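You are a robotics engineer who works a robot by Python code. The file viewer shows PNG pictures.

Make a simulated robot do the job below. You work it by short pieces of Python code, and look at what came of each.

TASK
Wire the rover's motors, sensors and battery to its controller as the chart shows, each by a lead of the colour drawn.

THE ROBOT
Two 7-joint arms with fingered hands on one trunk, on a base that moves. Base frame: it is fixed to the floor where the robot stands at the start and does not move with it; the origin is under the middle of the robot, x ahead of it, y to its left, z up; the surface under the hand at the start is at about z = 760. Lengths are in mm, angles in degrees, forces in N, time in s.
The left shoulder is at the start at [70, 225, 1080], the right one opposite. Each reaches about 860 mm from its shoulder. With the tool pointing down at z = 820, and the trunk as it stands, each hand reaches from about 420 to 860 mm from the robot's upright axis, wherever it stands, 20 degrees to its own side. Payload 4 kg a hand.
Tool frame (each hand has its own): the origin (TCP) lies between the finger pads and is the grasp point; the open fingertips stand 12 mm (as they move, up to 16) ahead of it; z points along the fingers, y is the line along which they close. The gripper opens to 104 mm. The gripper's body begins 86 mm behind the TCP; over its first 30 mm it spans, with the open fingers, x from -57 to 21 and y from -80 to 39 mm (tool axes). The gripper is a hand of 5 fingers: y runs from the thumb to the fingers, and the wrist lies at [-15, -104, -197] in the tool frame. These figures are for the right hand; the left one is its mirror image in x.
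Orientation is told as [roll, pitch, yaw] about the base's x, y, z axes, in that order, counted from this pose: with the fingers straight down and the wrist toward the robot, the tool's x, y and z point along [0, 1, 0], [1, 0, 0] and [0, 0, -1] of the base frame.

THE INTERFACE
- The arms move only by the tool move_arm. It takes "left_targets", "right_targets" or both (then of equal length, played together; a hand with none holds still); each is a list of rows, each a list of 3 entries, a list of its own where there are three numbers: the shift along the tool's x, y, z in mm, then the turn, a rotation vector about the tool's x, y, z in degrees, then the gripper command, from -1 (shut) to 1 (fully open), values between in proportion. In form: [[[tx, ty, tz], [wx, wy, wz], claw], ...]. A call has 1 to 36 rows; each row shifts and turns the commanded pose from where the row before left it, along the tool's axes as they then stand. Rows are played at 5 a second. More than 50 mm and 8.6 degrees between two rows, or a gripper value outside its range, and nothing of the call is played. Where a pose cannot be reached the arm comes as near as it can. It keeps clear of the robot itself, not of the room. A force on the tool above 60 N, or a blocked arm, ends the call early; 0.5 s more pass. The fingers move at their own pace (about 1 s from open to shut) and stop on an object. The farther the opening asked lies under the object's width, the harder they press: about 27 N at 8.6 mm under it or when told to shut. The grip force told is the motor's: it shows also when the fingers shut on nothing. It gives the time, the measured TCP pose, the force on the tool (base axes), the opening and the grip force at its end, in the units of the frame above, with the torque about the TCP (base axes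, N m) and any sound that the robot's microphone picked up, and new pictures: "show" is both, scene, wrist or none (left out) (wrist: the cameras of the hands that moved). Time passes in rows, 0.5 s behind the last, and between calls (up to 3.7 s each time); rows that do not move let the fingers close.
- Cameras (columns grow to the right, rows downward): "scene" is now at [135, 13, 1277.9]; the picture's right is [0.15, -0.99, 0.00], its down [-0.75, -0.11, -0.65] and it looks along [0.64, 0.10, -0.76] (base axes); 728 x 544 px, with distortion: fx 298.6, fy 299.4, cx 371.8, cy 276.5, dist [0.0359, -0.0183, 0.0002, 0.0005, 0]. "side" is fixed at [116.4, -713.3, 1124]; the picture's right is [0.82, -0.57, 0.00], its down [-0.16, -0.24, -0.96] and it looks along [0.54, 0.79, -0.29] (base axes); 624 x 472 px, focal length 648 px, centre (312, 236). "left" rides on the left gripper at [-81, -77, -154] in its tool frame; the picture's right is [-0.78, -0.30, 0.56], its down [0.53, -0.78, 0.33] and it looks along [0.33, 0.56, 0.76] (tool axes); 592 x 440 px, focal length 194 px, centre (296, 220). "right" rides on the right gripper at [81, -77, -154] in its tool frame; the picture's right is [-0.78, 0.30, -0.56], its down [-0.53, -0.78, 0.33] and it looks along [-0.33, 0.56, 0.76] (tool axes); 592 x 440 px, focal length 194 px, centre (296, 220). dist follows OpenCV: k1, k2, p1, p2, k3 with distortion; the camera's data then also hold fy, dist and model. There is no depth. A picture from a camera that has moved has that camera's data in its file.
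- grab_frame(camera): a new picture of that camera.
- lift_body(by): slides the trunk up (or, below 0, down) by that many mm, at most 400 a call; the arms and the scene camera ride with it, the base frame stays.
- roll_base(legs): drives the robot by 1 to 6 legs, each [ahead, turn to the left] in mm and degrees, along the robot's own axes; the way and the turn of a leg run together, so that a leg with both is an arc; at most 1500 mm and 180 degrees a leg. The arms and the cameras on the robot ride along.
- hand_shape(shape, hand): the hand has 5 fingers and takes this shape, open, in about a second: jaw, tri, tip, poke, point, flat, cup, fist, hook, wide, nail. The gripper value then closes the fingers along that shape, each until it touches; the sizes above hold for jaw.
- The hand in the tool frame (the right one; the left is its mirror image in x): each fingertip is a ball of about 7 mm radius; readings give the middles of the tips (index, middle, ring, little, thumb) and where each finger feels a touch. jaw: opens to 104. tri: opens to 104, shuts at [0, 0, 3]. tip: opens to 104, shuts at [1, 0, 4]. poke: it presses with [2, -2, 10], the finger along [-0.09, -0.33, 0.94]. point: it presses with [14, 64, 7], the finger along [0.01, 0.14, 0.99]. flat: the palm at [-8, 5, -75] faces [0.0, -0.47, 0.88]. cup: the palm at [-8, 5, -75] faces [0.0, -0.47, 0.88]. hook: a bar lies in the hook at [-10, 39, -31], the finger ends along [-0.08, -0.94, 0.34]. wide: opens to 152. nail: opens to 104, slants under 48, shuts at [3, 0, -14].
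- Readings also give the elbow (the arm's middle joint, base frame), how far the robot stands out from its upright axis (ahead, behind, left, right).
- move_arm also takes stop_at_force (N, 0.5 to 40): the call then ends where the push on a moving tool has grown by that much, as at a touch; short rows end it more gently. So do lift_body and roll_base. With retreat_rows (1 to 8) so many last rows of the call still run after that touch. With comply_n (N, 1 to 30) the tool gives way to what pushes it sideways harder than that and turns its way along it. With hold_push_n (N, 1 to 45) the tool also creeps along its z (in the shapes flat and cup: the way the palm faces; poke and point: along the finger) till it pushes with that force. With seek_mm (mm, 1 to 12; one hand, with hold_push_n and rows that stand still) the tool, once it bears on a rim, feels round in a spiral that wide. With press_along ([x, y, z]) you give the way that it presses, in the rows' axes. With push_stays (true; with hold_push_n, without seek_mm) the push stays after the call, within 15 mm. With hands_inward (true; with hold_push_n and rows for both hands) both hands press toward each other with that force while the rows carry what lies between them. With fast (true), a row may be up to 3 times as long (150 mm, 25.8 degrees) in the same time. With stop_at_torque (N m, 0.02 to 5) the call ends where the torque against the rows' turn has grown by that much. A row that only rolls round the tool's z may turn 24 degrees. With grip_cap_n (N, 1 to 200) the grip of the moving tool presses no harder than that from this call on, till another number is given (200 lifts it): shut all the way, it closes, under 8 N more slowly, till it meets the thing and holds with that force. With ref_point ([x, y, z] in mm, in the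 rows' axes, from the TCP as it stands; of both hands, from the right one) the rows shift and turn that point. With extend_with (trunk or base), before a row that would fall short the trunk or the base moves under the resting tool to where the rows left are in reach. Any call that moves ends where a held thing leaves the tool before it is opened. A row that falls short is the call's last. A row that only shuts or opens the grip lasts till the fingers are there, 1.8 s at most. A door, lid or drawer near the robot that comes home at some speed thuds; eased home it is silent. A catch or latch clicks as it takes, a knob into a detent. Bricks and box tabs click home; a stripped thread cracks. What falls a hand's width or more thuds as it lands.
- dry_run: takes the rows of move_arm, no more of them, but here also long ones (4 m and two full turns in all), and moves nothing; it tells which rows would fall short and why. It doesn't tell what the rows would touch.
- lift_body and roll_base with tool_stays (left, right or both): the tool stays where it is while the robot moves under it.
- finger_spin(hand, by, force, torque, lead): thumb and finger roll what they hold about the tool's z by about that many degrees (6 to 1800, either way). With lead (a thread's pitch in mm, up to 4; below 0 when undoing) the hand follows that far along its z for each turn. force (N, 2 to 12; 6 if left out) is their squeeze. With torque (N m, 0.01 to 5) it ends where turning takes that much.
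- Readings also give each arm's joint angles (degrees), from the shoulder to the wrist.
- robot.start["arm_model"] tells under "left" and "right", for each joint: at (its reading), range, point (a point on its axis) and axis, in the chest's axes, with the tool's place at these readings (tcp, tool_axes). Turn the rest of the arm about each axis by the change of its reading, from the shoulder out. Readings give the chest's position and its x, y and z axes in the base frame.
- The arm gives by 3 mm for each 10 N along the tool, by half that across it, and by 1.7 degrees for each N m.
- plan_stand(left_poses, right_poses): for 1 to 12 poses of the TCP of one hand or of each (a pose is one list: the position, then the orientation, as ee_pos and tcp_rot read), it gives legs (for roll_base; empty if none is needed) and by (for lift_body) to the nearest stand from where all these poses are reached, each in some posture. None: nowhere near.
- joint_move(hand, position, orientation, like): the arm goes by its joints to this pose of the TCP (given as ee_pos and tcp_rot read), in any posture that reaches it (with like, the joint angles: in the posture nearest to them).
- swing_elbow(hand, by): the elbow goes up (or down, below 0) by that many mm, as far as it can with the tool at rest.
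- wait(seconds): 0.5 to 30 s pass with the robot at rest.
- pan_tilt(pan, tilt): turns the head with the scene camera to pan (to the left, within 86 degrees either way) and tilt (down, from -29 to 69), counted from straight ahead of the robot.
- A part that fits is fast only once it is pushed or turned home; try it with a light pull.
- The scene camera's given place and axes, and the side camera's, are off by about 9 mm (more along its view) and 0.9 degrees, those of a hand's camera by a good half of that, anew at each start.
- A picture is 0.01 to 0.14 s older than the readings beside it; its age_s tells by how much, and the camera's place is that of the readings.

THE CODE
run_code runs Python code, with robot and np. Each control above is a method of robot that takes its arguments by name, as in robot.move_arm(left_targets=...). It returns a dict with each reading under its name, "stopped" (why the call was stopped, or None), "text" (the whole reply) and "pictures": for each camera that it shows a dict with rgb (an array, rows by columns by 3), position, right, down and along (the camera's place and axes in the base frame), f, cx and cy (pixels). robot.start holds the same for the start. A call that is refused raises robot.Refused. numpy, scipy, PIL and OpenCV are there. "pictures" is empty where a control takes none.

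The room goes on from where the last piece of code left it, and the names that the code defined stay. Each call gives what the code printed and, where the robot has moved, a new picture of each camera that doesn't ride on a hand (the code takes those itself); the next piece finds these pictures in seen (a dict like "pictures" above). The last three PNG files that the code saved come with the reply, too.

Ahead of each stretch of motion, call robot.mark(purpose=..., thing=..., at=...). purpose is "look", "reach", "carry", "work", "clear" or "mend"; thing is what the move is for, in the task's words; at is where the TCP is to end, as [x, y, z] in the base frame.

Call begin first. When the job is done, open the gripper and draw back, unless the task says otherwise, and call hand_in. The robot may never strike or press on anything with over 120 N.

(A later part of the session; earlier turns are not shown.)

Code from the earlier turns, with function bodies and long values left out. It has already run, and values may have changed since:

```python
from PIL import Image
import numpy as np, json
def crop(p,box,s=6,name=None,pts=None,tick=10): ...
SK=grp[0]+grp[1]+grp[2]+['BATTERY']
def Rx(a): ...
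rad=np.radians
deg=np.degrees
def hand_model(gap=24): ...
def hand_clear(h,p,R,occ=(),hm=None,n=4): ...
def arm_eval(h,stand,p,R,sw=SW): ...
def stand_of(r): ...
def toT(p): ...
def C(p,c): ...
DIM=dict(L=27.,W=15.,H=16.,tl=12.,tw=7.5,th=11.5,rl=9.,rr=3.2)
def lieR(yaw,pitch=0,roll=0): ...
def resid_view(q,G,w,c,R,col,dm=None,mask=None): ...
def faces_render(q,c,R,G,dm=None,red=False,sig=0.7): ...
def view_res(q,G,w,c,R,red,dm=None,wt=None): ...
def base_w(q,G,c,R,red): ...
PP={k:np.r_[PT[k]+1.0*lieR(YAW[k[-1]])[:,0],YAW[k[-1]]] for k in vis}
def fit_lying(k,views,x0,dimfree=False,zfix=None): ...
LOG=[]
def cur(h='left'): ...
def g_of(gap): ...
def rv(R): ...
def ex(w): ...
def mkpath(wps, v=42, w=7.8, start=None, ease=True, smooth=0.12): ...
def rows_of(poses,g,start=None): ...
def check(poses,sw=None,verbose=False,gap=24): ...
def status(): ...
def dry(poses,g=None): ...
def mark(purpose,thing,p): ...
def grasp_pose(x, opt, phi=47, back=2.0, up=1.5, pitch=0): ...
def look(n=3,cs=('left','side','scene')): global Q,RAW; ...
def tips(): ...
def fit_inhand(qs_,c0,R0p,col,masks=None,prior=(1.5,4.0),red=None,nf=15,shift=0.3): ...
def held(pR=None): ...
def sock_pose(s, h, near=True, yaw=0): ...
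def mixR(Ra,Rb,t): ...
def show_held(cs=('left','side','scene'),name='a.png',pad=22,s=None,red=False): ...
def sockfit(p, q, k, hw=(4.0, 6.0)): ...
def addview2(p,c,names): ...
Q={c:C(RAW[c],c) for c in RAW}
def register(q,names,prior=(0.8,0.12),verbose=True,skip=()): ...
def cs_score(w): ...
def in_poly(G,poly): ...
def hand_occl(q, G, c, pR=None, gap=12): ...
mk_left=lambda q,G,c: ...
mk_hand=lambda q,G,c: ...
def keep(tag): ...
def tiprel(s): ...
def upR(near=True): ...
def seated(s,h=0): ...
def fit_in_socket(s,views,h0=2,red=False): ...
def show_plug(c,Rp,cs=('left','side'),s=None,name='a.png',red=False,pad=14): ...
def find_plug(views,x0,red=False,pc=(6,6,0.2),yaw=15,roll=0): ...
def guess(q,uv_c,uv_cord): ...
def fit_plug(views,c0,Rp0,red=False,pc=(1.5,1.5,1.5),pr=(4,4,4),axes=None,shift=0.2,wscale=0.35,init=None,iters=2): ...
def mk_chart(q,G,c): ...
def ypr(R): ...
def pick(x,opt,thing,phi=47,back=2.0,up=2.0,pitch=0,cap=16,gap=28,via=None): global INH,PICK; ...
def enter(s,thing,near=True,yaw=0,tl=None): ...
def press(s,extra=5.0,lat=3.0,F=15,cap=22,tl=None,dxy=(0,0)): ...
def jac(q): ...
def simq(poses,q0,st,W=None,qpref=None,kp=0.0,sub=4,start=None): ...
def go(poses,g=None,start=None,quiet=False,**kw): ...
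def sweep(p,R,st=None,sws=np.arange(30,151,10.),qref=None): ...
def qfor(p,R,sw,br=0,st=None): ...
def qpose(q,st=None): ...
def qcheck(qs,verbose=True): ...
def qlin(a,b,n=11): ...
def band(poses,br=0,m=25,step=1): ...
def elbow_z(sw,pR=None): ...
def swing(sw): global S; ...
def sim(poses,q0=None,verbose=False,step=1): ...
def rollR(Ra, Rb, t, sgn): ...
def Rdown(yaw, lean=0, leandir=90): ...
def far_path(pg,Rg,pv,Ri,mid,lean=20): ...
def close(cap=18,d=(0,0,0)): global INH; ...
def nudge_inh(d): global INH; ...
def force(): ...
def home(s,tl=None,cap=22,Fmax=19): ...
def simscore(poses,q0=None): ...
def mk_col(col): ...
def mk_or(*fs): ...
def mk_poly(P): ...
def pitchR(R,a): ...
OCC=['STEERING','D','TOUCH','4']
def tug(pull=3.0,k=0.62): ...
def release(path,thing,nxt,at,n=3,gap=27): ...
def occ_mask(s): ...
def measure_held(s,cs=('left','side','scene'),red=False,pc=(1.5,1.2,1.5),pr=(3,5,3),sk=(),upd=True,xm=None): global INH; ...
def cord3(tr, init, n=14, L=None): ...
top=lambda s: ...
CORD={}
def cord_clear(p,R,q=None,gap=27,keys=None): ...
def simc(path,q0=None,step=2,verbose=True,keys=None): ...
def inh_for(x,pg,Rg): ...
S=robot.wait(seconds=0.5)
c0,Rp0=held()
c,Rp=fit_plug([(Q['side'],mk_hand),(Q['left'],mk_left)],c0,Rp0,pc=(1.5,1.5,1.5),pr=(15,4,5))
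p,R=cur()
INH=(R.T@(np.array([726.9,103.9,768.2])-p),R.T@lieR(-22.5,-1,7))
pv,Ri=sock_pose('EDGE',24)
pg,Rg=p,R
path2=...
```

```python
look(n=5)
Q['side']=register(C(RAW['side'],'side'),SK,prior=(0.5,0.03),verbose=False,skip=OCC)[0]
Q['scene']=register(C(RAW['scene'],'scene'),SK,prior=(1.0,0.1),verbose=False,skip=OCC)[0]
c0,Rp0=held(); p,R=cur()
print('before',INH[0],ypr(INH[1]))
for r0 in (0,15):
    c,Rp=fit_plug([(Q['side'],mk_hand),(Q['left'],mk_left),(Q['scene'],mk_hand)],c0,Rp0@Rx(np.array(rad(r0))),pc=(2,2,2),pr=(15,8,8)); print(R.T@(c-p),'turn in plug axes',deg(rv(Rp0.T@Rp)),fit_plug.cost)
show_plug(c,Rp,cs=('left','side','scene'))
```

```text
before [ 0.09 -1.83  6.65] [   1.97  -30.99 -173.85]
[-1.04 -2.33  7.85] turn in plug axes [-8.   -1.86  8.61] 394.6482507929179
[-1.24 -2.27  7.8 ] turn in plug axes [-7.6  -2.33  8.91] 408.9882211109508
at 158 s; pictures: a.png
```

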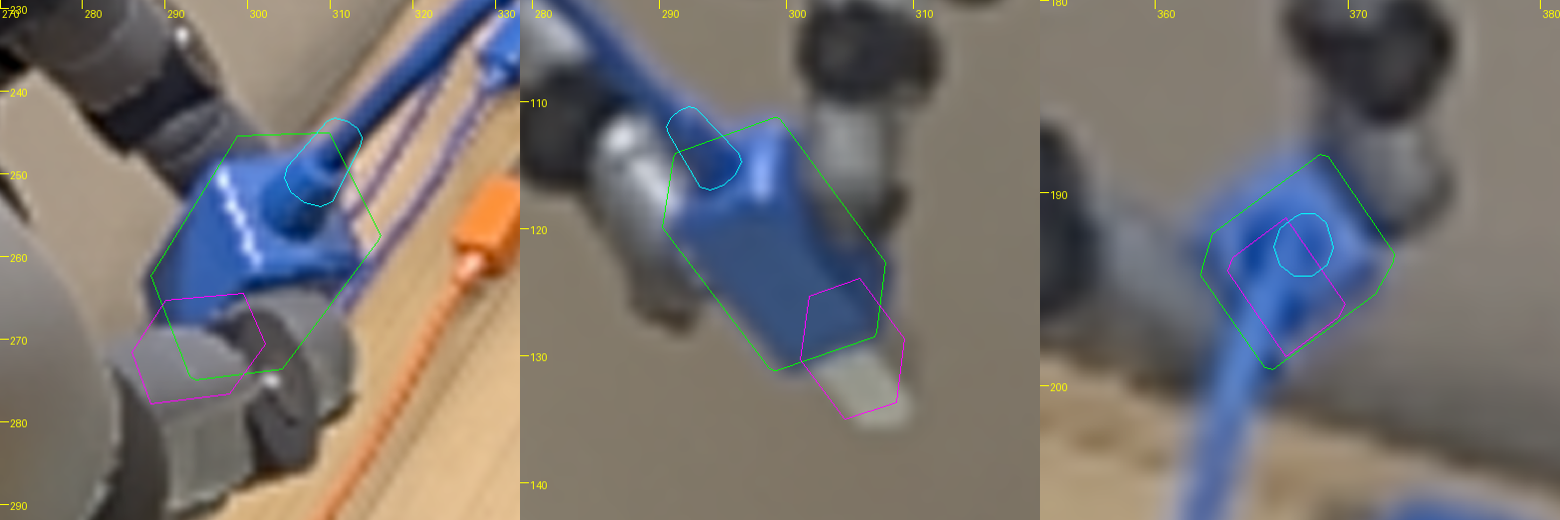

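```python
INH=(np.array([-0.4,-1.8,7.2]),INH[1]@Rx(np.array(rad(-5))))
pv,Ri=sock_pose('EDGE',24); print(hand_clear('left',*sock_pose('EDGE',0),OCC)); p,R=cur()
path3=mkpath([((505,535,925),mixR(R,Ri,0.85)),(pv+[0,-2,15],Ri),(pv,Ri)],v=38)
qs=simc(path3,keys=['4','D'],verbose=False)
go(path3)
look(); measure_held('EDGE')
Image.fromarray(RAW['left']['rgb'].astype(np.uint8)).resize((1184,880),Image.LANCZOS).save('c.png')
```

```text
[(8.5, 'tips', 'EDGE_m'), (15.0, 'fingers', 'EDGE_m'), (18.6, 'wrist', 'lwall'), (20.3, 'curled', 'EDGE_m')]
n=11 room 21@10 body 98 joint 26(j1)@7 hand (18.6, 'wrist', 'lwall')@10 max dq 9 end sw 41 [-35.  37.  59.  58. 116. -81. -30.]
cords (84, 'D', 'tips') @ 4
t 160.2 stop: None | p [484.66 594.27 840.9 ] F [ 0.06  0.44 -0.5 ] Tq [ 0.   -0.01  0.01] gap 12.2 gf 8.2 
  q [-34.4, 36.4, 59.2, 58.0, 115.1, -81.4, -30.4] sw 40 arm clear 20 chest z 1238.6 tips [-1.7, 11.3, 4.0] [0.1, -14.7, 3.2]
   left_touch : [[-0.3, 7.1, 4.4], None, None, None, [0.7, -8.8, 3.0]]
   left joints allow a turn about the tool's z of : [30.0, -150.0]
  err [-1.64 -0.38 -0.31] [ 0.31 -0.38 -0.19]
reg [-1.06 -0.07  0.46] [-0.04  0.08  0.  ] {'A': (0.0, -0.0), '1': (-0.0, -0.0), '2': (0.1, 0.1), 'DRIVE': (-0.1, -0.1), 'RANGE': (0.1, 0.2), 'BATTERY': (-0.1, -0.1)}
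shift [0.37 1.94 0.06] turn [-4.96 -3.08  4.03] tip-sock [ 0.33 -0.41 12.33] in hand [ 0.54 -1.37  5.52]
at 160 s; pictures: scene, side, a.png, c.png
```

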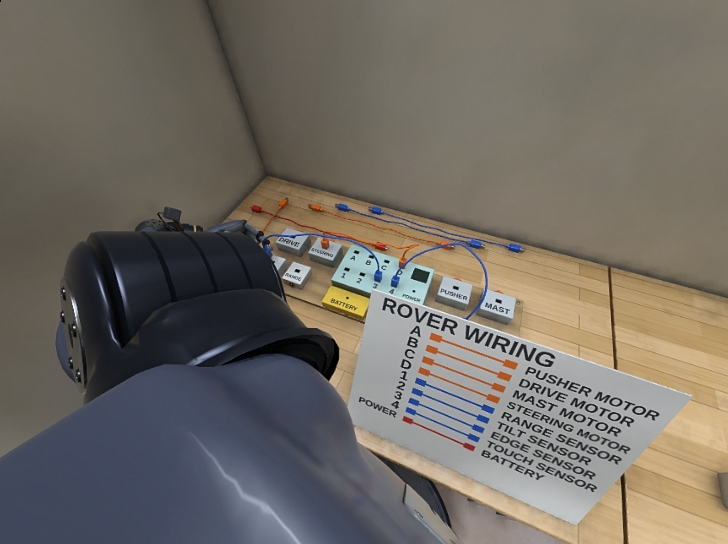

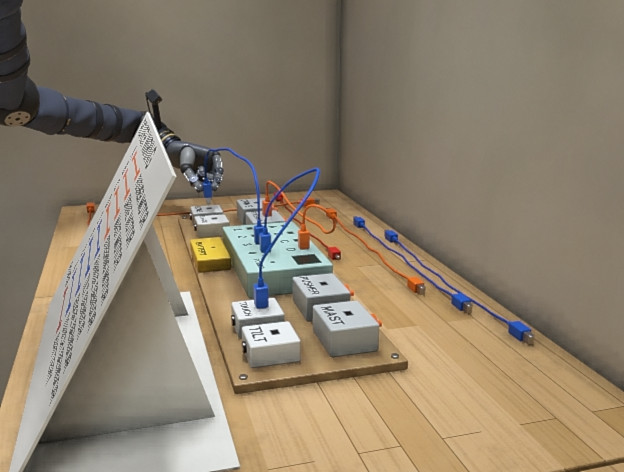

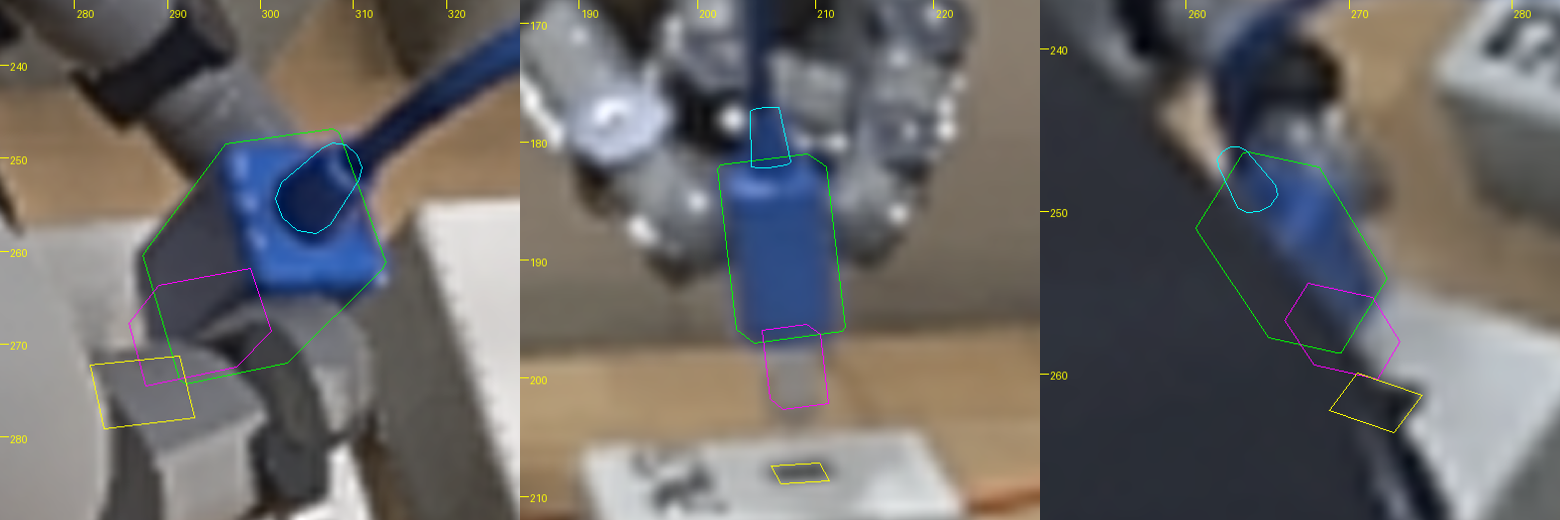

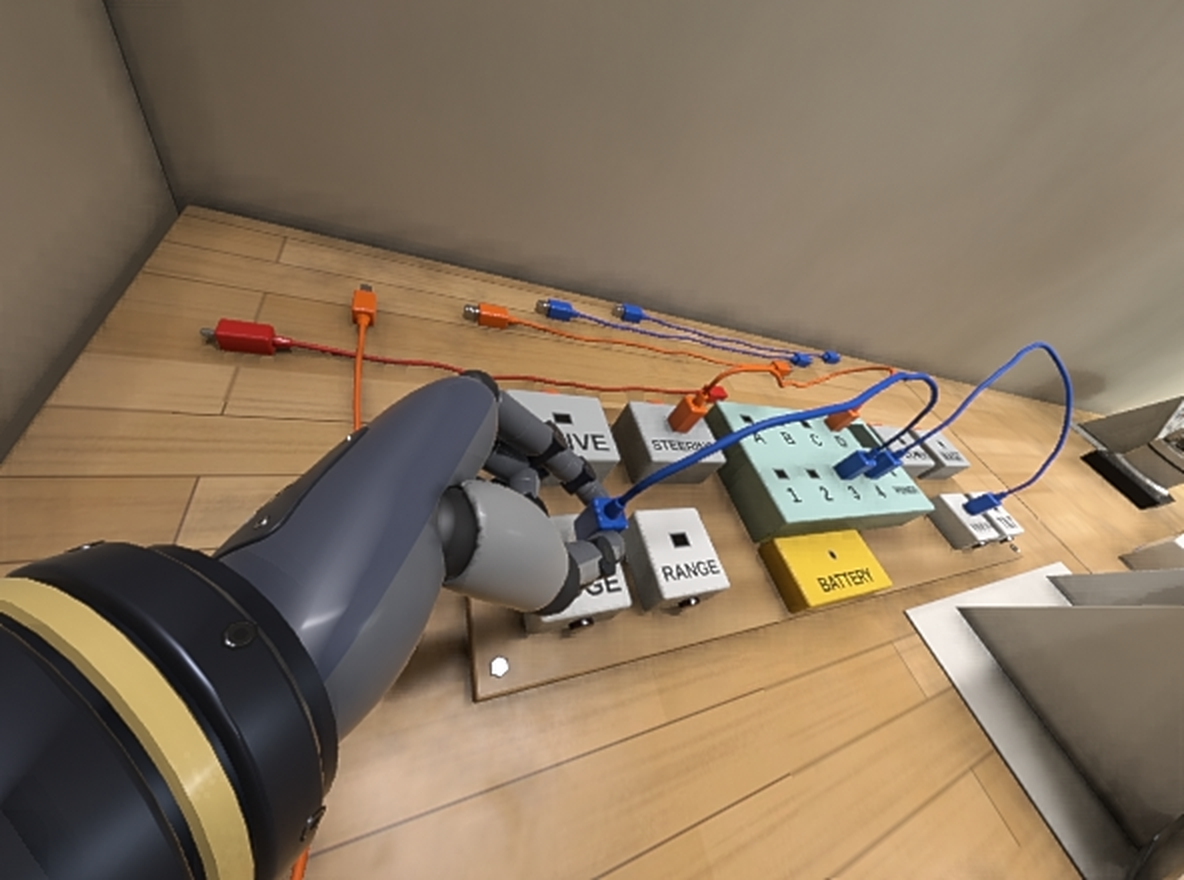

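```python
def tilt_inh(w,d=(0,0,0)):
    # turn the estimated plug about its upper end (table axes, degrees), and shift it
    global INH
    p,R=cur(); c,Rp=held(); t=c-Rp[:,0]*14; E=ex(rad(np.array(w,float))); c=t+E@(c-t)+np.array(d); INH=(R.T@(c-p),R.T@E@Rp)
def enter(s,thing,near=True,yaw=0,tl=None,F=5):
    tl=tl or DIM['tl']; off=tl-DIM['tl']
    mark('work',thing,sock_pose(s,0,near,yaw)[0])
    go(mkpath([sock_pose(s,tl+3,near,yaw)],v=5,w=2,ease=False),quiet=True); t0=tiprel(s); print('before',t0-[0,0,off],S['stopped'])
    if S['stopped']: status(); return
    pe,Re=sock_pose(s,2,near,yaw); p,R=cur(); e=np.r_[t0[:2],0]
    n=7; go([(p-e*min((i+1)/1.5,1)*0.8+np.array([0,0,pe[2]-p[2]])*(i+1)/n,R) for i in range(n)],stop_at_force=F)
    print('tip',tiprel(s)-[0,0,off])
tilt_inh((2.2,0.5,-1)); print(tiprel('EDGE'),hand_clear('left',*sock_pose('EDGE',0),OCC))
enter('EDGE','blue plug into the EDGE sensor')
if tiprel('EDGE')[2]<-2.8:
    h=home('EDGE'); print('heard',h)
    if h: print(tug())
look(); measure_held('EDGE',upd=False)
```

```text
[-0.06  1.06 12.22] [(7.6, 'tips', 'EDGE_m'), (14.5, 'fingers', 'EDGE_m'), (20.3, 'curled', 'EDGE_m'), (20.6, 'wrist', 'lwall')]
before [0.73 0.06 4.7 ] None
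t 163.1 stop: stopped in row 7 (left hand): the force on the tool changed by as much as was asked; the commanded pose now lies on the row's line, as far along as the tool got | p [488.78 592.37 824.7 ] F [ 1.83 -0.12  1.2 ] Tq [ 0.02 -0.03  0.03] gap 9.9 gf 19.6 
  q [-32.9, 38.6, 56.1, 55.2, 112.6, -81.6, -31.4] sw 41 arm clear 22 chest z 1238.6 tips [-0.7, 10.3, 3.7] [-1.2, -13.3, 3.2]
   left_touch : [[-0.8, 6.5, 4.3], None, None, None, [-0.6, -9.1, 2.5]]
   left joints allow a turn about the tool's z of : [30.0, -150.0]
   stopped in row 7 (left hand) : the force on the tool changed by as much as was asked; the commanded pose now lies on the row's line, as far along as the tool got
  err [2.2  0.27 5.38] [ 0.2  -0.1   0.09]
tip [ 2.4   0.38 -4.12]
  tip [  1.74   0.13 -10.02] F [3.45 0.1  7.  ] grip 22.1 snap None
heard snap
tug: rose 2.0 F [ 2.48 -0.25 -2.33]
True
reg [ 0.12 -0.78  0.33] [0.03 0.02 0.08] {'A': (0.1, 0.1), '1': (0.0, 0.0), '2': (-0.0, 0.1), 'DRIVE': (0.0, -0.1), 'RANGE': (0.1, 0.0), 'BATTERY': (-0.1, -0.1)}
shift [ 0.2  -0.86  0.53] turn [-4.67 -2.21  3.6 ] tip-sock [ 0.35 -1.88 -7.39] in hand [-0.09 -1.32  5.5 ]
at 166 s; pictures: scene, side, a.png
```

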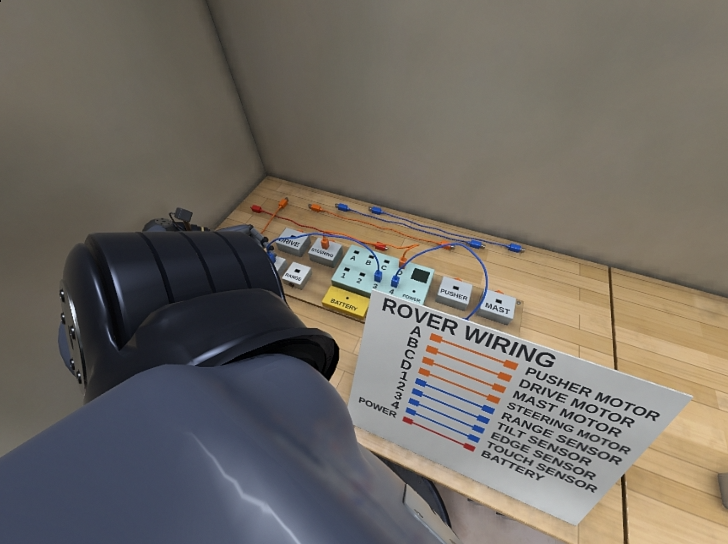

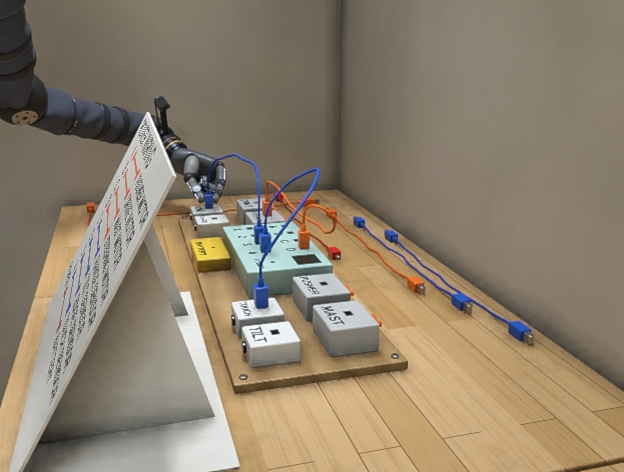

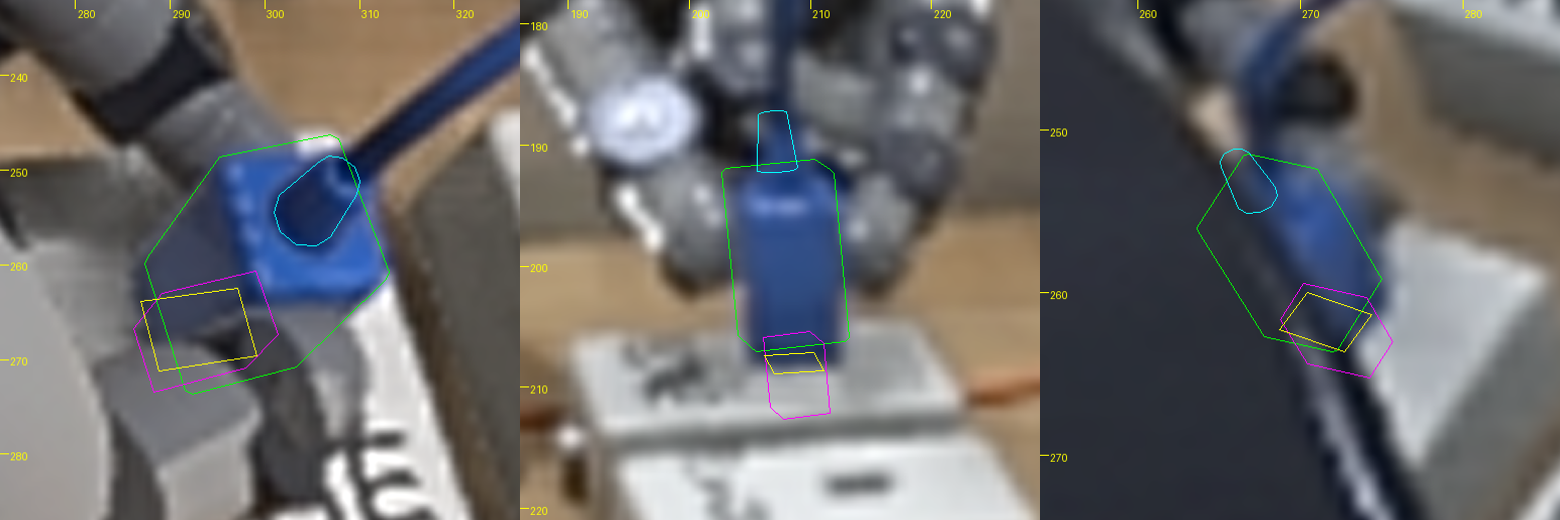

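```python
OCC.append('EDGE')
look(n=5)
def regall(cs=('left','side','scene')):
    for c in cs:
        try: Q[c]=register(C(RAW[c],c),SK,verbose=False,skip=OCC,**({'prior':(0.5,0.03)} if c=='side' else {'prior':(1.0,0.1)} if c=='scene' else {}))[0]
        except Exception as e: print('no reg',c,e)
regall(); keep('atEDGE')
def nom_inh(opt,phi):
    x=np.array([600,300,767,90. if opt==1 else -90.]); pg,Rg=grasp_pose(x,opt,phi,2,3); return inh_for(x,pg,Rg)
def sockp(s,opt,phi,near=True,h=0,yaw=0):
    global INH
    sv=INH; INH=nom_inh(opt,phi); o=sock_pose(s,h,near,yaw); INH=sv; return o
def best_sw(p,R):
    o=arm_eval('left',stand_of(S),p,R,rad(np.arange(30,131,10.)))
    if o is None: return 'out'
    Q_,jm,d,b=o; ok=[int(s) for s,dd,bb,j in zip(np.arange(30,131,10),d,b,jm.max(1)) if dd>5 and bb>0 and j>5]
    return (ok[0],ok[-1]) if ok else 'none'
crop(Q['side'],(180,130,360,260),8).save('a.png'); crop(Q['scene'],(255,215,415,300),9).save('b.png'); crop(Q['left'],(290,150,500,280),7).save('c.png')
for s in ('A','B','C','DRIVE','PUSHER','MAST','TILT','2','1','RANGE'):
    for opt in (1,2):
        for near in (True,False):
            for phi in (38,47):
                p,R=sockp(s,opt,phi,near); sw=best_sw(p,R)
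                if isinstance(sw,str): continue
                print(s,opt,'near' if near else 'far',phi,sw,[h for h in hand_clear('left',p,R,OCC,hand_model(24),3) if h[1]!='tips'][0],cord_clear(p,R,keys=['4','D'])[0])
```

```text
A 1 near 38 (30, 130) (7.2, 'curled', 'plugSTEERING') (-2, 'D', 'fingers')
A 1 near 47 (30, 130) (0.8, 'curled', 'plugSTEERING') (-4, 'D', 'fingers')
A 1 far 38 (100, 130) (18.9, 'fingers', 'ctl') (-5, 'D', 'fingers')
A 1 far 47 (110, 130) (10.0, 'palm', 'plugD') (-7, 'D', 'fingers')
A 2 near 38 (30, 120) (17.7, 'fingers', 'ctl') (-2, 'D', 'fingers')
A 2 near 47 (30, 120) (16.3, 'fingers', 'ctl') (-4, 'D', 'fingers')
A 2 far 38 (70, 130) (17.7, 'fingers', 'ctl') (-3, 'D', 'curled')
A 2 far 47 (80, 130) (16.3, 'fingers', 'ctl') (-5, 'D', 'curled')
B 1 near 38 (30, 130) (19.0, 'fingers', 'ctl') (-8, 'D', 'curled')
B 1 near 47 (30, 120) (10.6, 'curled', 'ctl') (-11, 'D', 'palm')
B 1 far 38 (110, 130) (3.0, 'curled', 'plugD') (-11, 'D', 'palm')
B 1 far 47 (120, 130) (-2.0, 'curled', 'plugD') (-16, 'D', 'palm')
B 2 near 38 (30, 120) (17.7, 'fingers', 'ctl') (1, 'D', 'tips')
B 2 near 47 (30, 120) (16.3, 'fingers', 'ctl') (-5, '4', 'flange')
B 2 far 38 (60, 130) (17.7, 'fingers', 'ctl') (-9, 'D', 'fingers')
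B 2 far 47 (70, 130) (16.3, 'fingers', 'ctl') (-9, 'D', 'fingers')
C 1 near 38 (30, 110) (18.9, 'fingers', 'ctl') (-6, 'D', 'curled')
C 1 near 47 (30, 120) (10.4, 'curled', 'ctl') (-16, 'D', 'palm')
C 1 far 38 (110, 130) (-4.1, 'curled', 'plugD') (-6, 'D', 'curled')
C 1 far 47 (120, 130) (-8.5, 'curled', 'plugD') (-7, 'D', 'curled')
C 2 near 38 (40, 120) (10.5, 'fingers', 'plugD') (-17, '4', 'palm')
C 2 near 47 (40, 120) (7.1, 'fingers', 'plugD') (-19, '4', 'palm')
C 2 far 38 (60, 120) (17.7, 'fingers', 'ctl') (12, 'D', 'fingers')
C 2 far 47 (60, 130) (16.3, 'fingers', 'ctl') (9, 'D', 'fingers')
DRIVE 1 near 38 (30, 100) (19.0, 'fingers', 'DRIVE_m') (97, 'D', 'tips')
DRIVE 1 near 47 (30, 130) (17.8, 'fingers', 'DRIVE_m') (97, 'D', 'tips')
DRIVE 1 far 38 (90, 130) (16.1, 'palm', 'plugSTEERING') (4, 'D', 'palm')
DRIVE 1 far 47 (100, 130) (2.2, 'palm', 'plugSTEERING') (-12, 'D', 'palm')
DRIVE 2 near 38 (30, 130) (17.8, 'fingers', 'DRIVE_m') (40, 'D', 'palm')
DRIVE 2 near 47 (30, 110) (16.4, 'fingers', 'DRIVE_m') (23, 'D', 'palm')
PUSHER 1 near 38 (30, 110) (16.5, 'curled', 'ctl') (-16, '4', 'palm')
PUSHER 1 near 47 (30, 120) (6.3, 'curled', 'ctl') (-18, '4', 'flange')
PUSHER 2 near 38 (90, 130) (17.8, 'fingers', 'PUSHER_m') (-4, '4', 'palm')
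PUSHER 2 near 47 (110, 130) (16.4, 'fingers', 'PUSHER_m') (9, '4', 'flange')
PUSHER 2 far 38 (30, 130) (17.8, 'fingers', 'PUSHER_m') (3, '4', 'palm')
PUSHER 2 far 47 (30, 130) (16.4, 'fingers', 'PUSHER_m') (5, '4', 'palm')
MAST 1 near 38 (50, 110) (19.0, 'fingers', 'MAST_m') (-4, '4', 'palm')
MAST 1 near 47 (40, 120) (10.4, 'curled', 'PUSHER_m') (15, '4', 'palm')
MAST 2 near 38 (80, 130) (17.8, 'fingers', 'MAST_m') (72, '4', 'curled')
MAST 2 near 47 (90, 130) (16.4, 'fingers', 'MAST_m') (79, '4', 'curled')
MAST 2 far 38 (40, 130) (17.8, 'fingers', 'MAST_m') (16, '4', 'palm')
MAST 2 far 47 (30, 130) (16.4, 'fingers', 'MAST_m') (13, '4', 'palm')
TILT 2 far 38 (30, 130) (17.9, 'fingers', 'TILT_m') (-37, '4', 'flange')
TILT 2 far 47 (30, 130) (16.5, 'fingers', 'TILT_m') (-39, '4', 'wrist')
2 1 near 38 (30, 130) (18.9, 'fingers', 'ctl') (6, 'D', 'palm')
2 1 near 47 (30, 130) (10.4, 'curled', 'ctl') (7, 'D', 'palm')
2 1 far 38 (100, 130) (-4.3, 'curled', 'plug3') (-15, '4', 'palm')
2 1 far 47 (110, 130) (-8.5, 'curled', 'plug3') (-15, '4', 'palm')
2 2 near 47 (100, 120) (7.0, 'fingers', 'plug3') (-1, '4', 'palm')
2 2 far 38 (60, 120) (17.7, 'fingers', 'ctl') (12, 'D', 'fingers')
2 2 far 47 (60, 120) (16.3, 'fingers', 'ctl') (4, 'D', 'fingers')
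1 1 near 38 (30, 130) (12.7, 'curled', 'plugSTEERING') (5, 'D', 'curled')
1 1 near 47 (30, 130) (9.0, 'curled', 'plugSTEERING') (4, 'D', 'curled')
1 1 far 38 (100, 130) (3.0, 'curled', 'plug3') (16, '4', 'palm')
1 1 far 47 (110, 130) (-2.0, 'curled', 'plug3') (1, 'D', 'flange')
1 2 near 38 (40, 110) (5.8, 'wrist', 'chart') (27, 'D', 'curled')
1 2 near 47 (60, 120) (12.5, 'wrist', 'chart') (31, 'D', 'curled')
1 2 far 38 (60, 120) (17.7, 'fingers', 'ctl') (5, 'D', 'fingers')
1 2 far 47 (70, 120) (16.3, 'fingers', 'ctl') (4, 'D', 'fingers')
RANGE 1 near 38 (30, 80) (-4.4, 'curled', 'plugEDGE') (73, 'D', 'fingers')
RANGE 1 near 47 (30, 80) (-8.6, 'curled', 'plugEDGE') (75, 'D', 'fingers')
RANGE 1 far 38 (100, 120) (19.1, 'fingers', 'RANGE_m') (15, 'D', 'flange')
RANGE 1 far 47 (100, 120) (17.9, 'fingers', 'RANGE_m') (11, 'D', 'flange')
RANGE 2 near 38 (30, 110) (17.9, 'fingers', 'RANGE_m') (46, 'D', 'fingers')
RANGE 2 near 47 (30, 120) (16.5, 'fingers', 'RANGE_m') (47, 'D', 'curled')
RANGE 2 far 38 (80, 130) (17.9, 'fingers', 'RANGE_m') (77, 'D', 'fingers')
RANGE 2 far 47 (90, 130) (16.5, 'fingers', 'RANGE_m') (77, 'D', 'tips')
at 166 s; pictures: a.png, b.png, c.png
```

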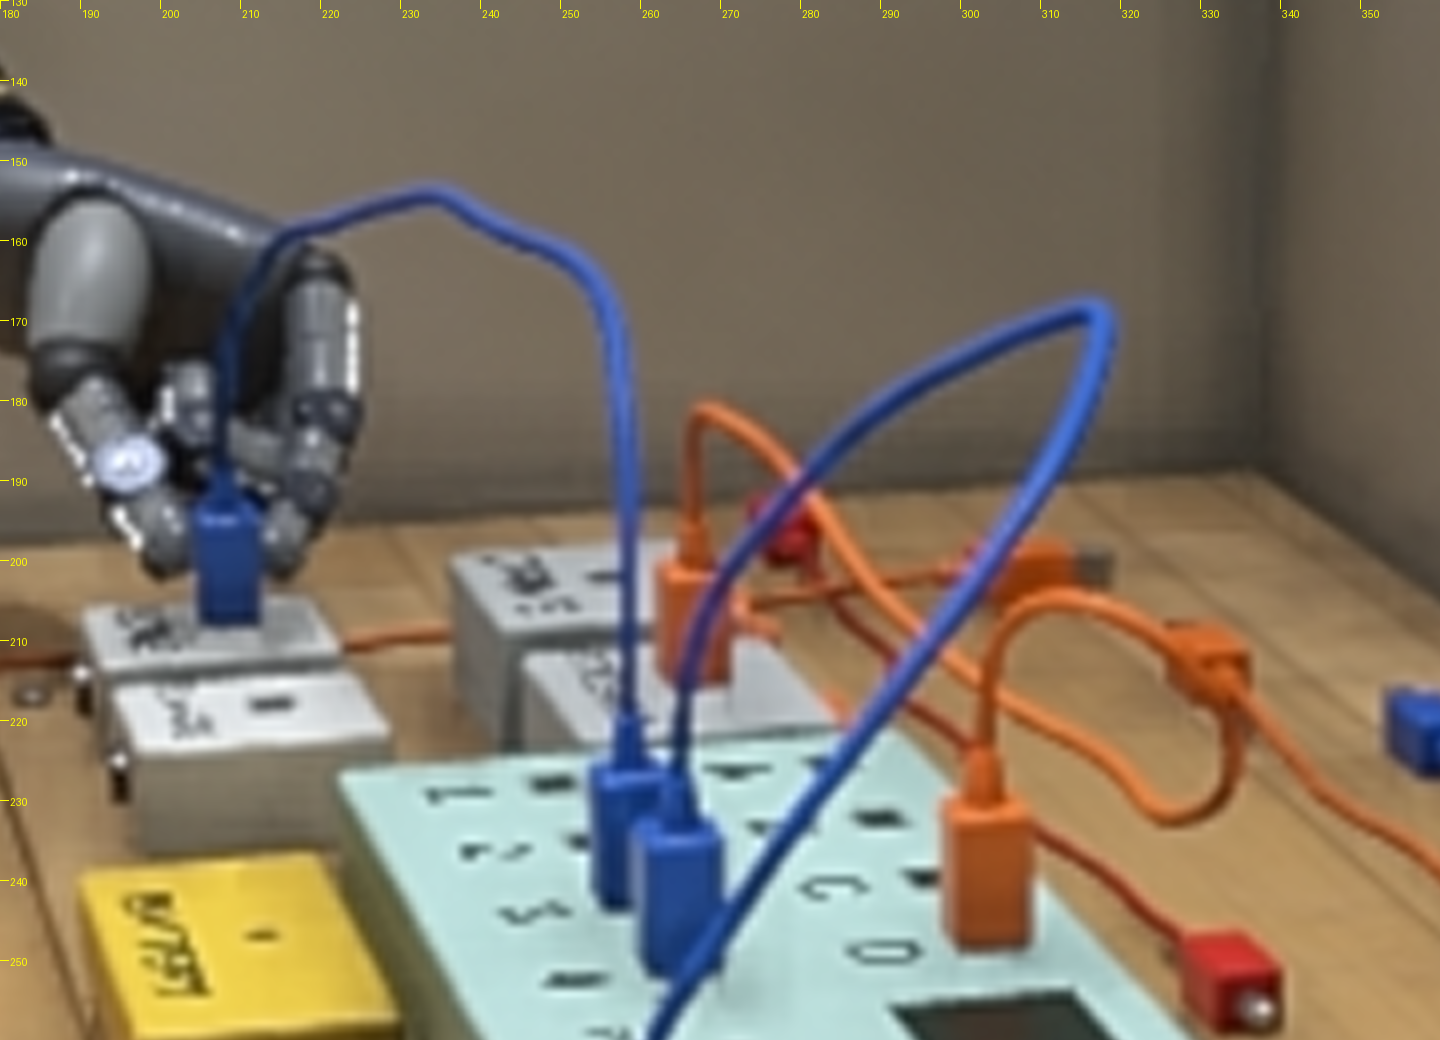

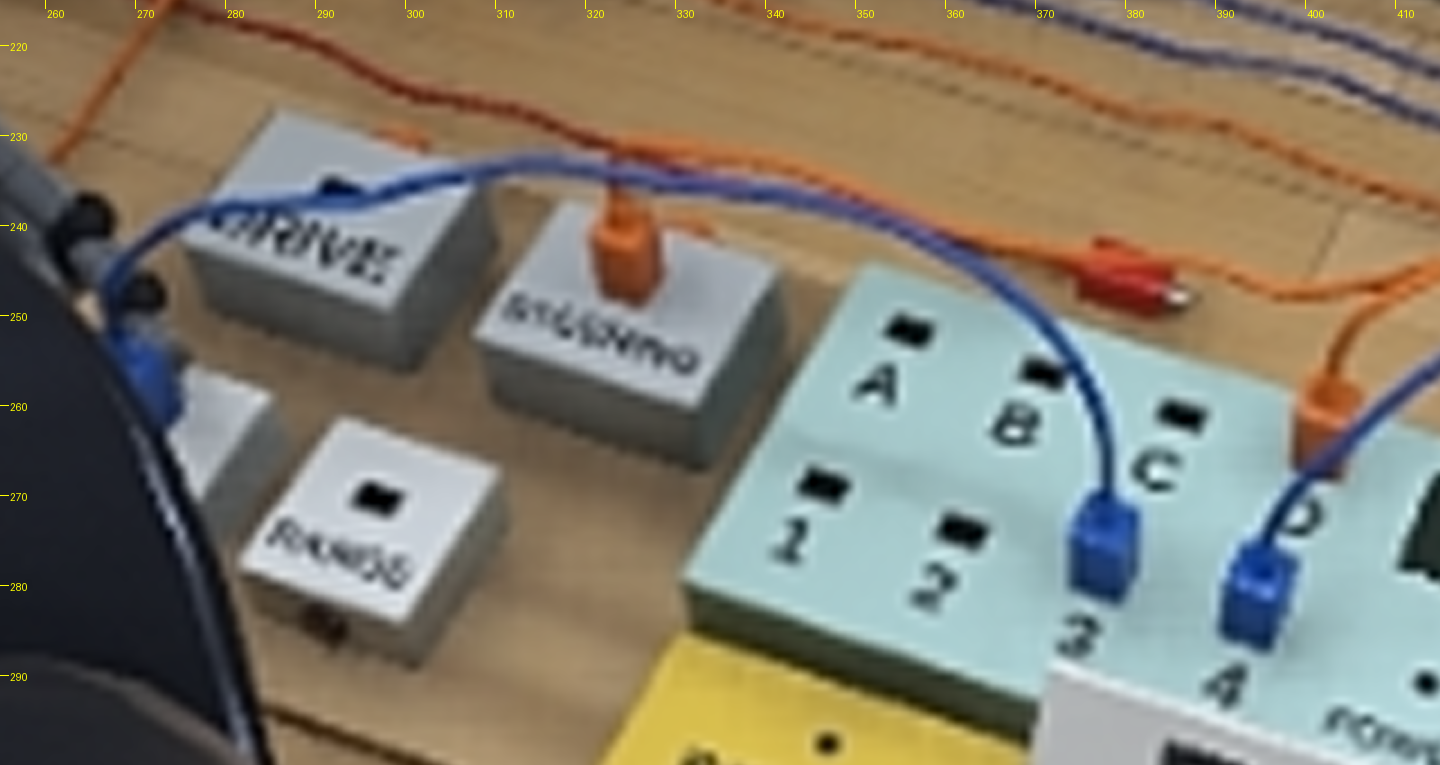

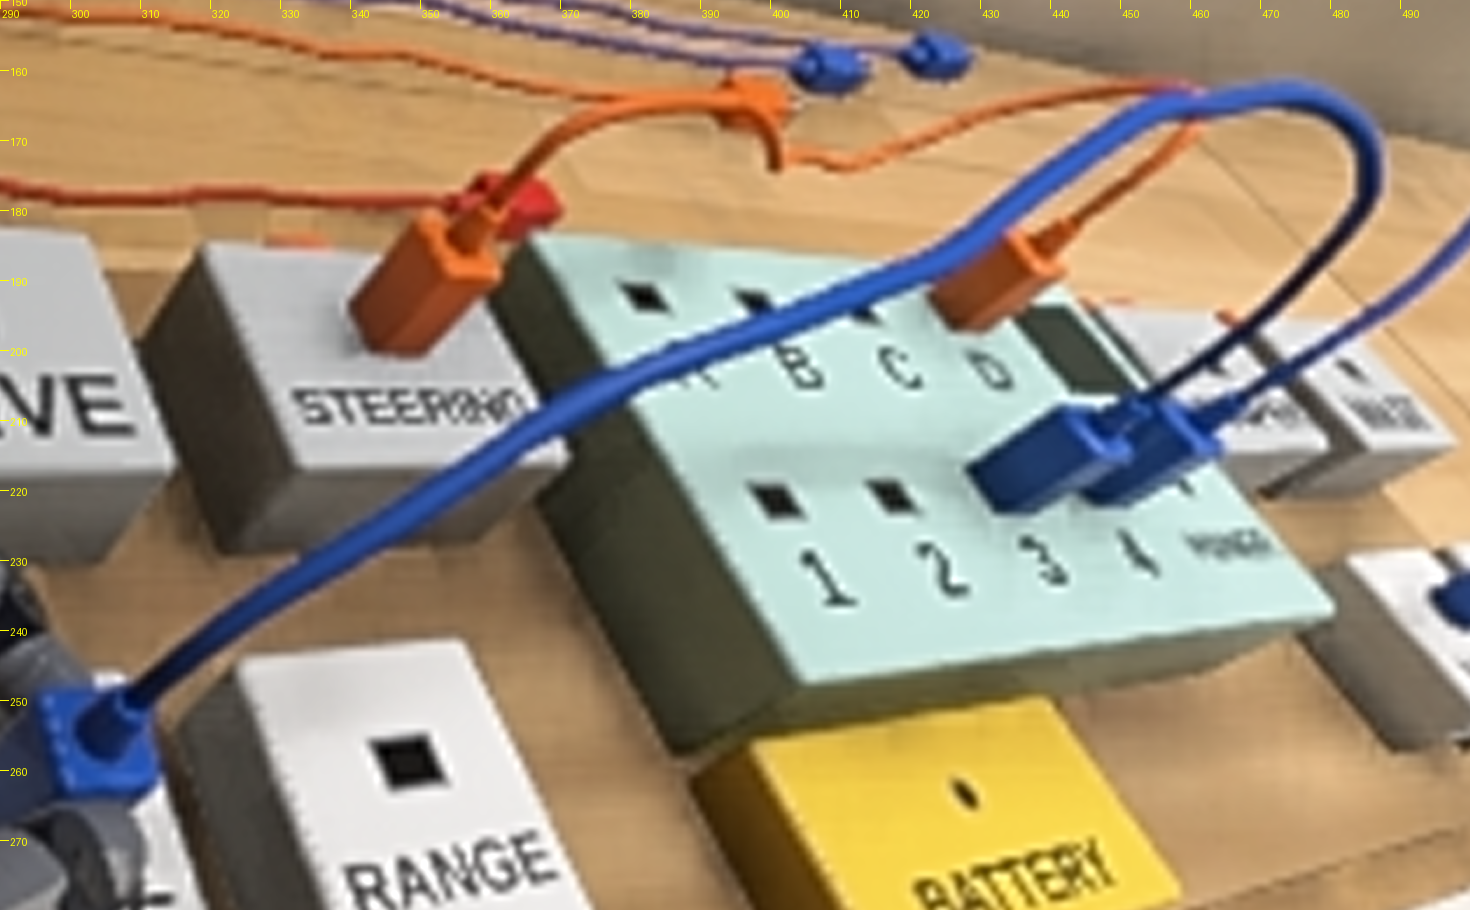

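```python
CORD['3']=cord3([(Q['side'],[(258.5,210),(258,190),(257,170),(252,163),(243,159),(234,154.5),(224,157),(215,160.5),(210,170),(208,184)]),
 (Q['scene'],[(378,265),(375,256),(368,247),(358,241),(346,237),(330,235),(315,233),(305,235),(295,237.5),(278,238.5),(271,242),(267,249)]),
 (Q['left'],[(460,203),(474,192),(484,178),(484,169),(476,163.5),(464,165),(454,166),(440,175),(426,186),(408,193),(390,199),(370,208),(350,220),(330,233),(314,245)])],
 [top('3'),(528,325,900),(520,380,925),(505,460,925),(490,560,890),top('EDGE')])
print(CORD['3'][::6].round())
xR=find_plug([(Q['side'],None),(Q['scene'],None)],PP['O4R']); print(xR,PP['O4R'])
xR=np.array(PP['O4R'],float)
pg,Rg=grasp_pose(xR,2,45); print(hand_clear('left',pg,Rg,OCC,hand_model(27)),cord_clear(pg,Rg)); sweep(pg,Rg,sws=np.arange(40,131,15.))
pm,Rm=sockp('MAST',2,45); sweep(pm,Rm,sws=np.arange(60,131,10.))
p,R=cur()
path1=mkpath([(p-R[:,2]*16+[0,0,8],R),(p-R[:,2]*20+[0,0,60],mixR(R,Rg,0.3)),((560,560,960),mixR(R,Rg,0.7)),((680,400,960),Rg),((735,230,890),Rg),(pg+[0,0,55],Rg)])
qs=simc(path1)
```

```text
cord length 372 cost 2.4
[[528. 310. 849.]
 [528. 311. 876.]
 [530. 322. 900.]
 [534. 342. 916.]
 [535. 368. 923.]
 [533. 395. 924.]
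 [526. 421. 924.]
 [520. 447. 926.]
 [512. 472. 922.]
 [502. 496. 914.]
 [496. 521. 908.]
 [493. 546. 897.]
 [489. 567. 881.]
 [486. 582. 859.]]
[739.27 186.49 767.01 -88.31] [739.09 185.31 767.   -90.79]
[(5.0, 'curled', 'table'), (10.4, 'fingers', 'table'), (25.1, 'palm', 'table'), (40.3, 'wrist', 'ctl')] [(16, 'D', 'wrist'), (50, '3', 'wrist'), (76, '4', 'cam')]
  sw 40 room 90 body 94 [ 16.  36. -13.  62.  79. -30.  10.] [-101.   30. -170.]
  sw 55 room 90 body 107 [ 20.  43. -28.  62.  90. -22.  12.] [ -90.   22. -168.]
  sw 70 room 90 body 117 [ 26.  49. -45.  62. 106. -14.   8.] [ -74.   14. -172.]
  sw 85 room 90 body 123 [ 36.  53. -66.  62. 143.  -7. -17.] [-37.   7. 163.]
  sw 100 room 90 body 127 [  48.   55.  -89.   62. -137.   -7.  -84.] [43.  7. 96.]
  sw 115 room 90 body 127 [  61.   53. -112.   62. -104.  -14. -106.] [76. 14. 74.]
  sw 130 room 90 body 125 [  71.   49. -133.   62.  -88.  -22. -108.] [92. 22. 72.]
  sw 60 room -35 body 41 [  49.    3.  -68.   59.   -4. -112.   56.] [ 176.  112. -124.]
  sw 70 room -13 body 48 [  53.    4.  -77.   59.    7. -112.   62.] [-173.  112. -118.]
  sw 80 room 10 body 54 [  58.    5.  -86.   59.   18. -111.   67.] [-162.  111. -113.]
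  sw 90 room 28 body 58 [  63.    5.  -95.   59.   28. -109.   72.] [-152.  109. -108.]
  sw 100 room 38 body 61 [  67.    4. -104.   59.   38. -106.   77.] [-142.  106. -103.]
  sw 110 room 42 body 62 [  72.    3. -113.   59.   47. -103.   80.] [-133.  103. -100.]
  sw 120 room 42 body 62 [  76.    0. -122.   59.   57.  -99.   84.] [-123.   99.  -96.]
  sw 130 room 42 body 60 [  80.   -3. -131.   59.   65.  -94.   86.] [-115.   94.  -94.]
n=17 room 9@0 body 108 joint 23(j1)@3 hand (7.2, 'wrist', 'lwall')@0 max dq 12 end sw 47 [ 15.  43. -15.  73.  72. -31.  26.]
cords (5, '3', 'forearm') @ 16
  0 [486. 606. 839.] sw 42 [-35.  40.  58.  55. 113. -83. -31.] (7.2, 'wrist', 'lwall') (15, '3', 'tips')
  2 [495. 604. 915.] sw 44 [-43.  39.  66.  72. 113. -80. -20.] (16.9, 'wrist', 'lwall') (42, '3', 'tips')
  4 [559. 561. 960.] sw 44 [-42.  45.  63.  81. 110. -72.  -9.] (67.0, 'wrist', 'lwall') (66, '3', 'tips')
  6 [613. 503. 960.] sw 46 [-36.  50.  53.  85. 106. -63.  -2.] (109.7, 'tips', 'plugSTEERING') (83, '3', 'tips')
  8 [663. 432. 960.] sw 50 [-29.  56.  39.  88. 101. -53.   8.] (131.3, 'tips', 'plugSTEERING') (93, 'D', 'tips')
  10 [697. 360. 955.] sw 56 [-18.  61.  21.  90.  95. -43.  18.] (97.7, 'palm', 'back') (120, 'D', 'tips')
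  12 [724. 282. 924.] sw 56 [  1.  59.  -1.  87.  84. -37.  29.] (71.2, 'palm', 'back') (90, '3', 'forearm')
  14 [736. 220. 879.] sw 51 [ 12.  50. -11.  82.  73. -35.  32.] (58.4, 'palm', 'back') (49, '3', 'forearm')
  16 [739. 190. 826.] sw 47 [ 15.  43. -15.  73.  72. -31.  26.] (55.6, 'palm', 'back') (5, '3', 'forearm')
  16 [739. 190. 826.] sw 47 [ 15.  43. -15.  73.  72. -31.  26.] (55.6, 'palm', 'back') (5, '3', 'forearm')
at 166 s; pictures: none, as the robot has not moved
```

```python
pg,Rg=grasp_pose(xR,2,44,2,3); pv,Ri=sockp('MAST',2,44,h=24)
def carryM(pg,Rg,pv,Ri):
    return mkpath([(pg+[0,0,35],Rg),(pg+[-10,-40,110],mixR(Rg,Ri,0.3)),((680,50,900),mixR(Rg,Ri,0.7)),((610,10,890),mixR(Rg,Ri,0.97)),(pv+[0,-3,15],Ri),(pv,Ri)],start=(pg,Rg),v=36)
path2=carryM(pg,Rg,pv,Ri)
for sw in (55,70,80,90,100,115):
    print(sw,end=' '); qs=sim(path2,qfor(pg,Rg,sw))
for sw in (110,120):
    print(sw,'other branch',end=' '); qs=sim(path2,qfor(pg,Rg,sw,1))
band(path2,step=2)
print(); band(path1,step=2)
```

```text
55 n=15 room -7@14 body 52 joint -2(j6)@13 hand (26.1, 'curled', 'table')@0 max dq 22 end sw 68 [  53.    6.  -74.   65.    6. -115.   60.]
70 n=15 room 32@14 body 62 joint 1(j6)@13 hand (26.1, 'curled', 'table')@0 max dq 46 end sw 86 [  63.    7.  -90.   65.   25. -113.   70.]
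80 n=15 room -5@14 body -7 joint -101(j3)@14 hand (26.1, 'curled', 'table')@0 max dq 41 end sw -109 [  75.  -54. -248.   65.  191.  -49.   50.]
90 n=15 room 41@14 body 45 joint -118(j5)@12 hand (26.1, 'curled', 'table')@0 max dq 29 end sw 170 [  96.  -18. -163.   65.  281.   73.  -90.]
100 n=15 room 47@14 body 67 joint 9(j6)@13 hand (26.1, 'curled', 'table')@0 max dq 13 end sw 111 [  75.    5. -113.   65. -131.  104.  -98.]
115 n=15 room -4@14 body -6 joint -98(j3)@14 hand (26.1, 'curled', 'table')@0 max dq 59 end sw -111 [  77.  -54. -245.   65.    9.   49. -128.]
110 other branch n=15 room 36@14 body 63 joint 2(j6)@13 hand (26.1, 'curled', 'table')@0 max dq 23 end sw 89 [  64.    7.  -93.   65.   28. -112.   72.]
120 other branch n=15 room -0@14 body -4 joint -92(j3)@14 hand (26.1, 'curled', 'table')@0 max dq 35 end sw -115 [  80.  -53. -239.   65.  184.  -48.   55.]
 0 [739. 190. 793.] ###+...................j........jjjjj hand (26.1, 'curled', 'table') q6@60/110 -20.0 -11.0
 2 [737. 179. 849.] ####+........................jjjjjjjj hand (58.2, 'palm', 'back') q6@60/110 -35.0 -11.0
 4 [729. 149. 883.] ######+.......................jjjjjjj hand (66.2, 'palm', 'back') q6@60/110 -57.0 -33.0
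 6 [714. 108. 894.] #########++....................jjjjjj hand (81.6, 'palm', 'back') q6@60/110 -76.0 -54.0
 8 [689.  62. 900.] #############++..................jjjj hand (105.6, 'tips', 'MAST_m') q6@60/110 -93.0 -74.0
10 [655.  28. 898.] ###############++.................jjj hand (87.2, 'tips', 'MAST_m') q6@60/110 -105.0 -90.0
12 [605.  11. 888.] #################++j...............jj hand (71.3, 'tips', 'MAST_m') q6@60/110 -114.0 -103.0
14 [578.  25. 850.] ###################++.............jjj hand (33.2, 'tips', 'MAST_m') q6@60/110 -115.0 -105.0
                    -20 0   20  40  60  80  100 120 140 160 

 0 [486. 606. 839.] +++++++++++++++++++++++++++++++++++++ hand (7.2, 'wrist', 'lwall') q6@60/110 -76.0 -66.0
 2 [495. 604. 915.] +++++++++++++++++++++++++++++++++++++ hand (16.9, 'wrist', 'lwall') q6@60/110 -72.0 -59.0
 4 [559. 561. 960.] j..................jjjjjjjjjjjjjjjjjj hand (67.0, 'wrist', 'lwall') q6@60/110 -63.0 -48.0
 6 [613. 503. 960.] ....................jjjjjjjjjjjjjj... hand (109.7, 'tips', 'plugSTEERING') q6@60/110 -54.0 -37.0
 8 [663. 432. 960.] .....................jjjjjjjjjj...... hand (131.3, 'tips', 'plugSTEERING') q6@60/110 -46.0 -26.0
10 [697. 360. 955.] .......................jjjjjjjjjjjjjj hand (97.7, 'palm', 'back') q6@60/110 -40.0 -16.0
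12 [724. 282. 924.] ++.......................j.jjjjjjjjjj hand (71.2, 'palm', 'back') q6@60/110 -35.0 -8.0
14 [736. 220. 879.] ##+..........................jjjjjjjj hand (58.4, 'palm', 'back') q6@60/110 -29.0 -5.0
16 [739. 190. 826.] ###+...........................jjjjjj hand (55.6, 'palm', 'back') q6@60/110 -23.0 -8.0
                    -20 0   20  40  60  80  100 120 140 160
at 166 s; pictures: none, as the robot has not moved
```

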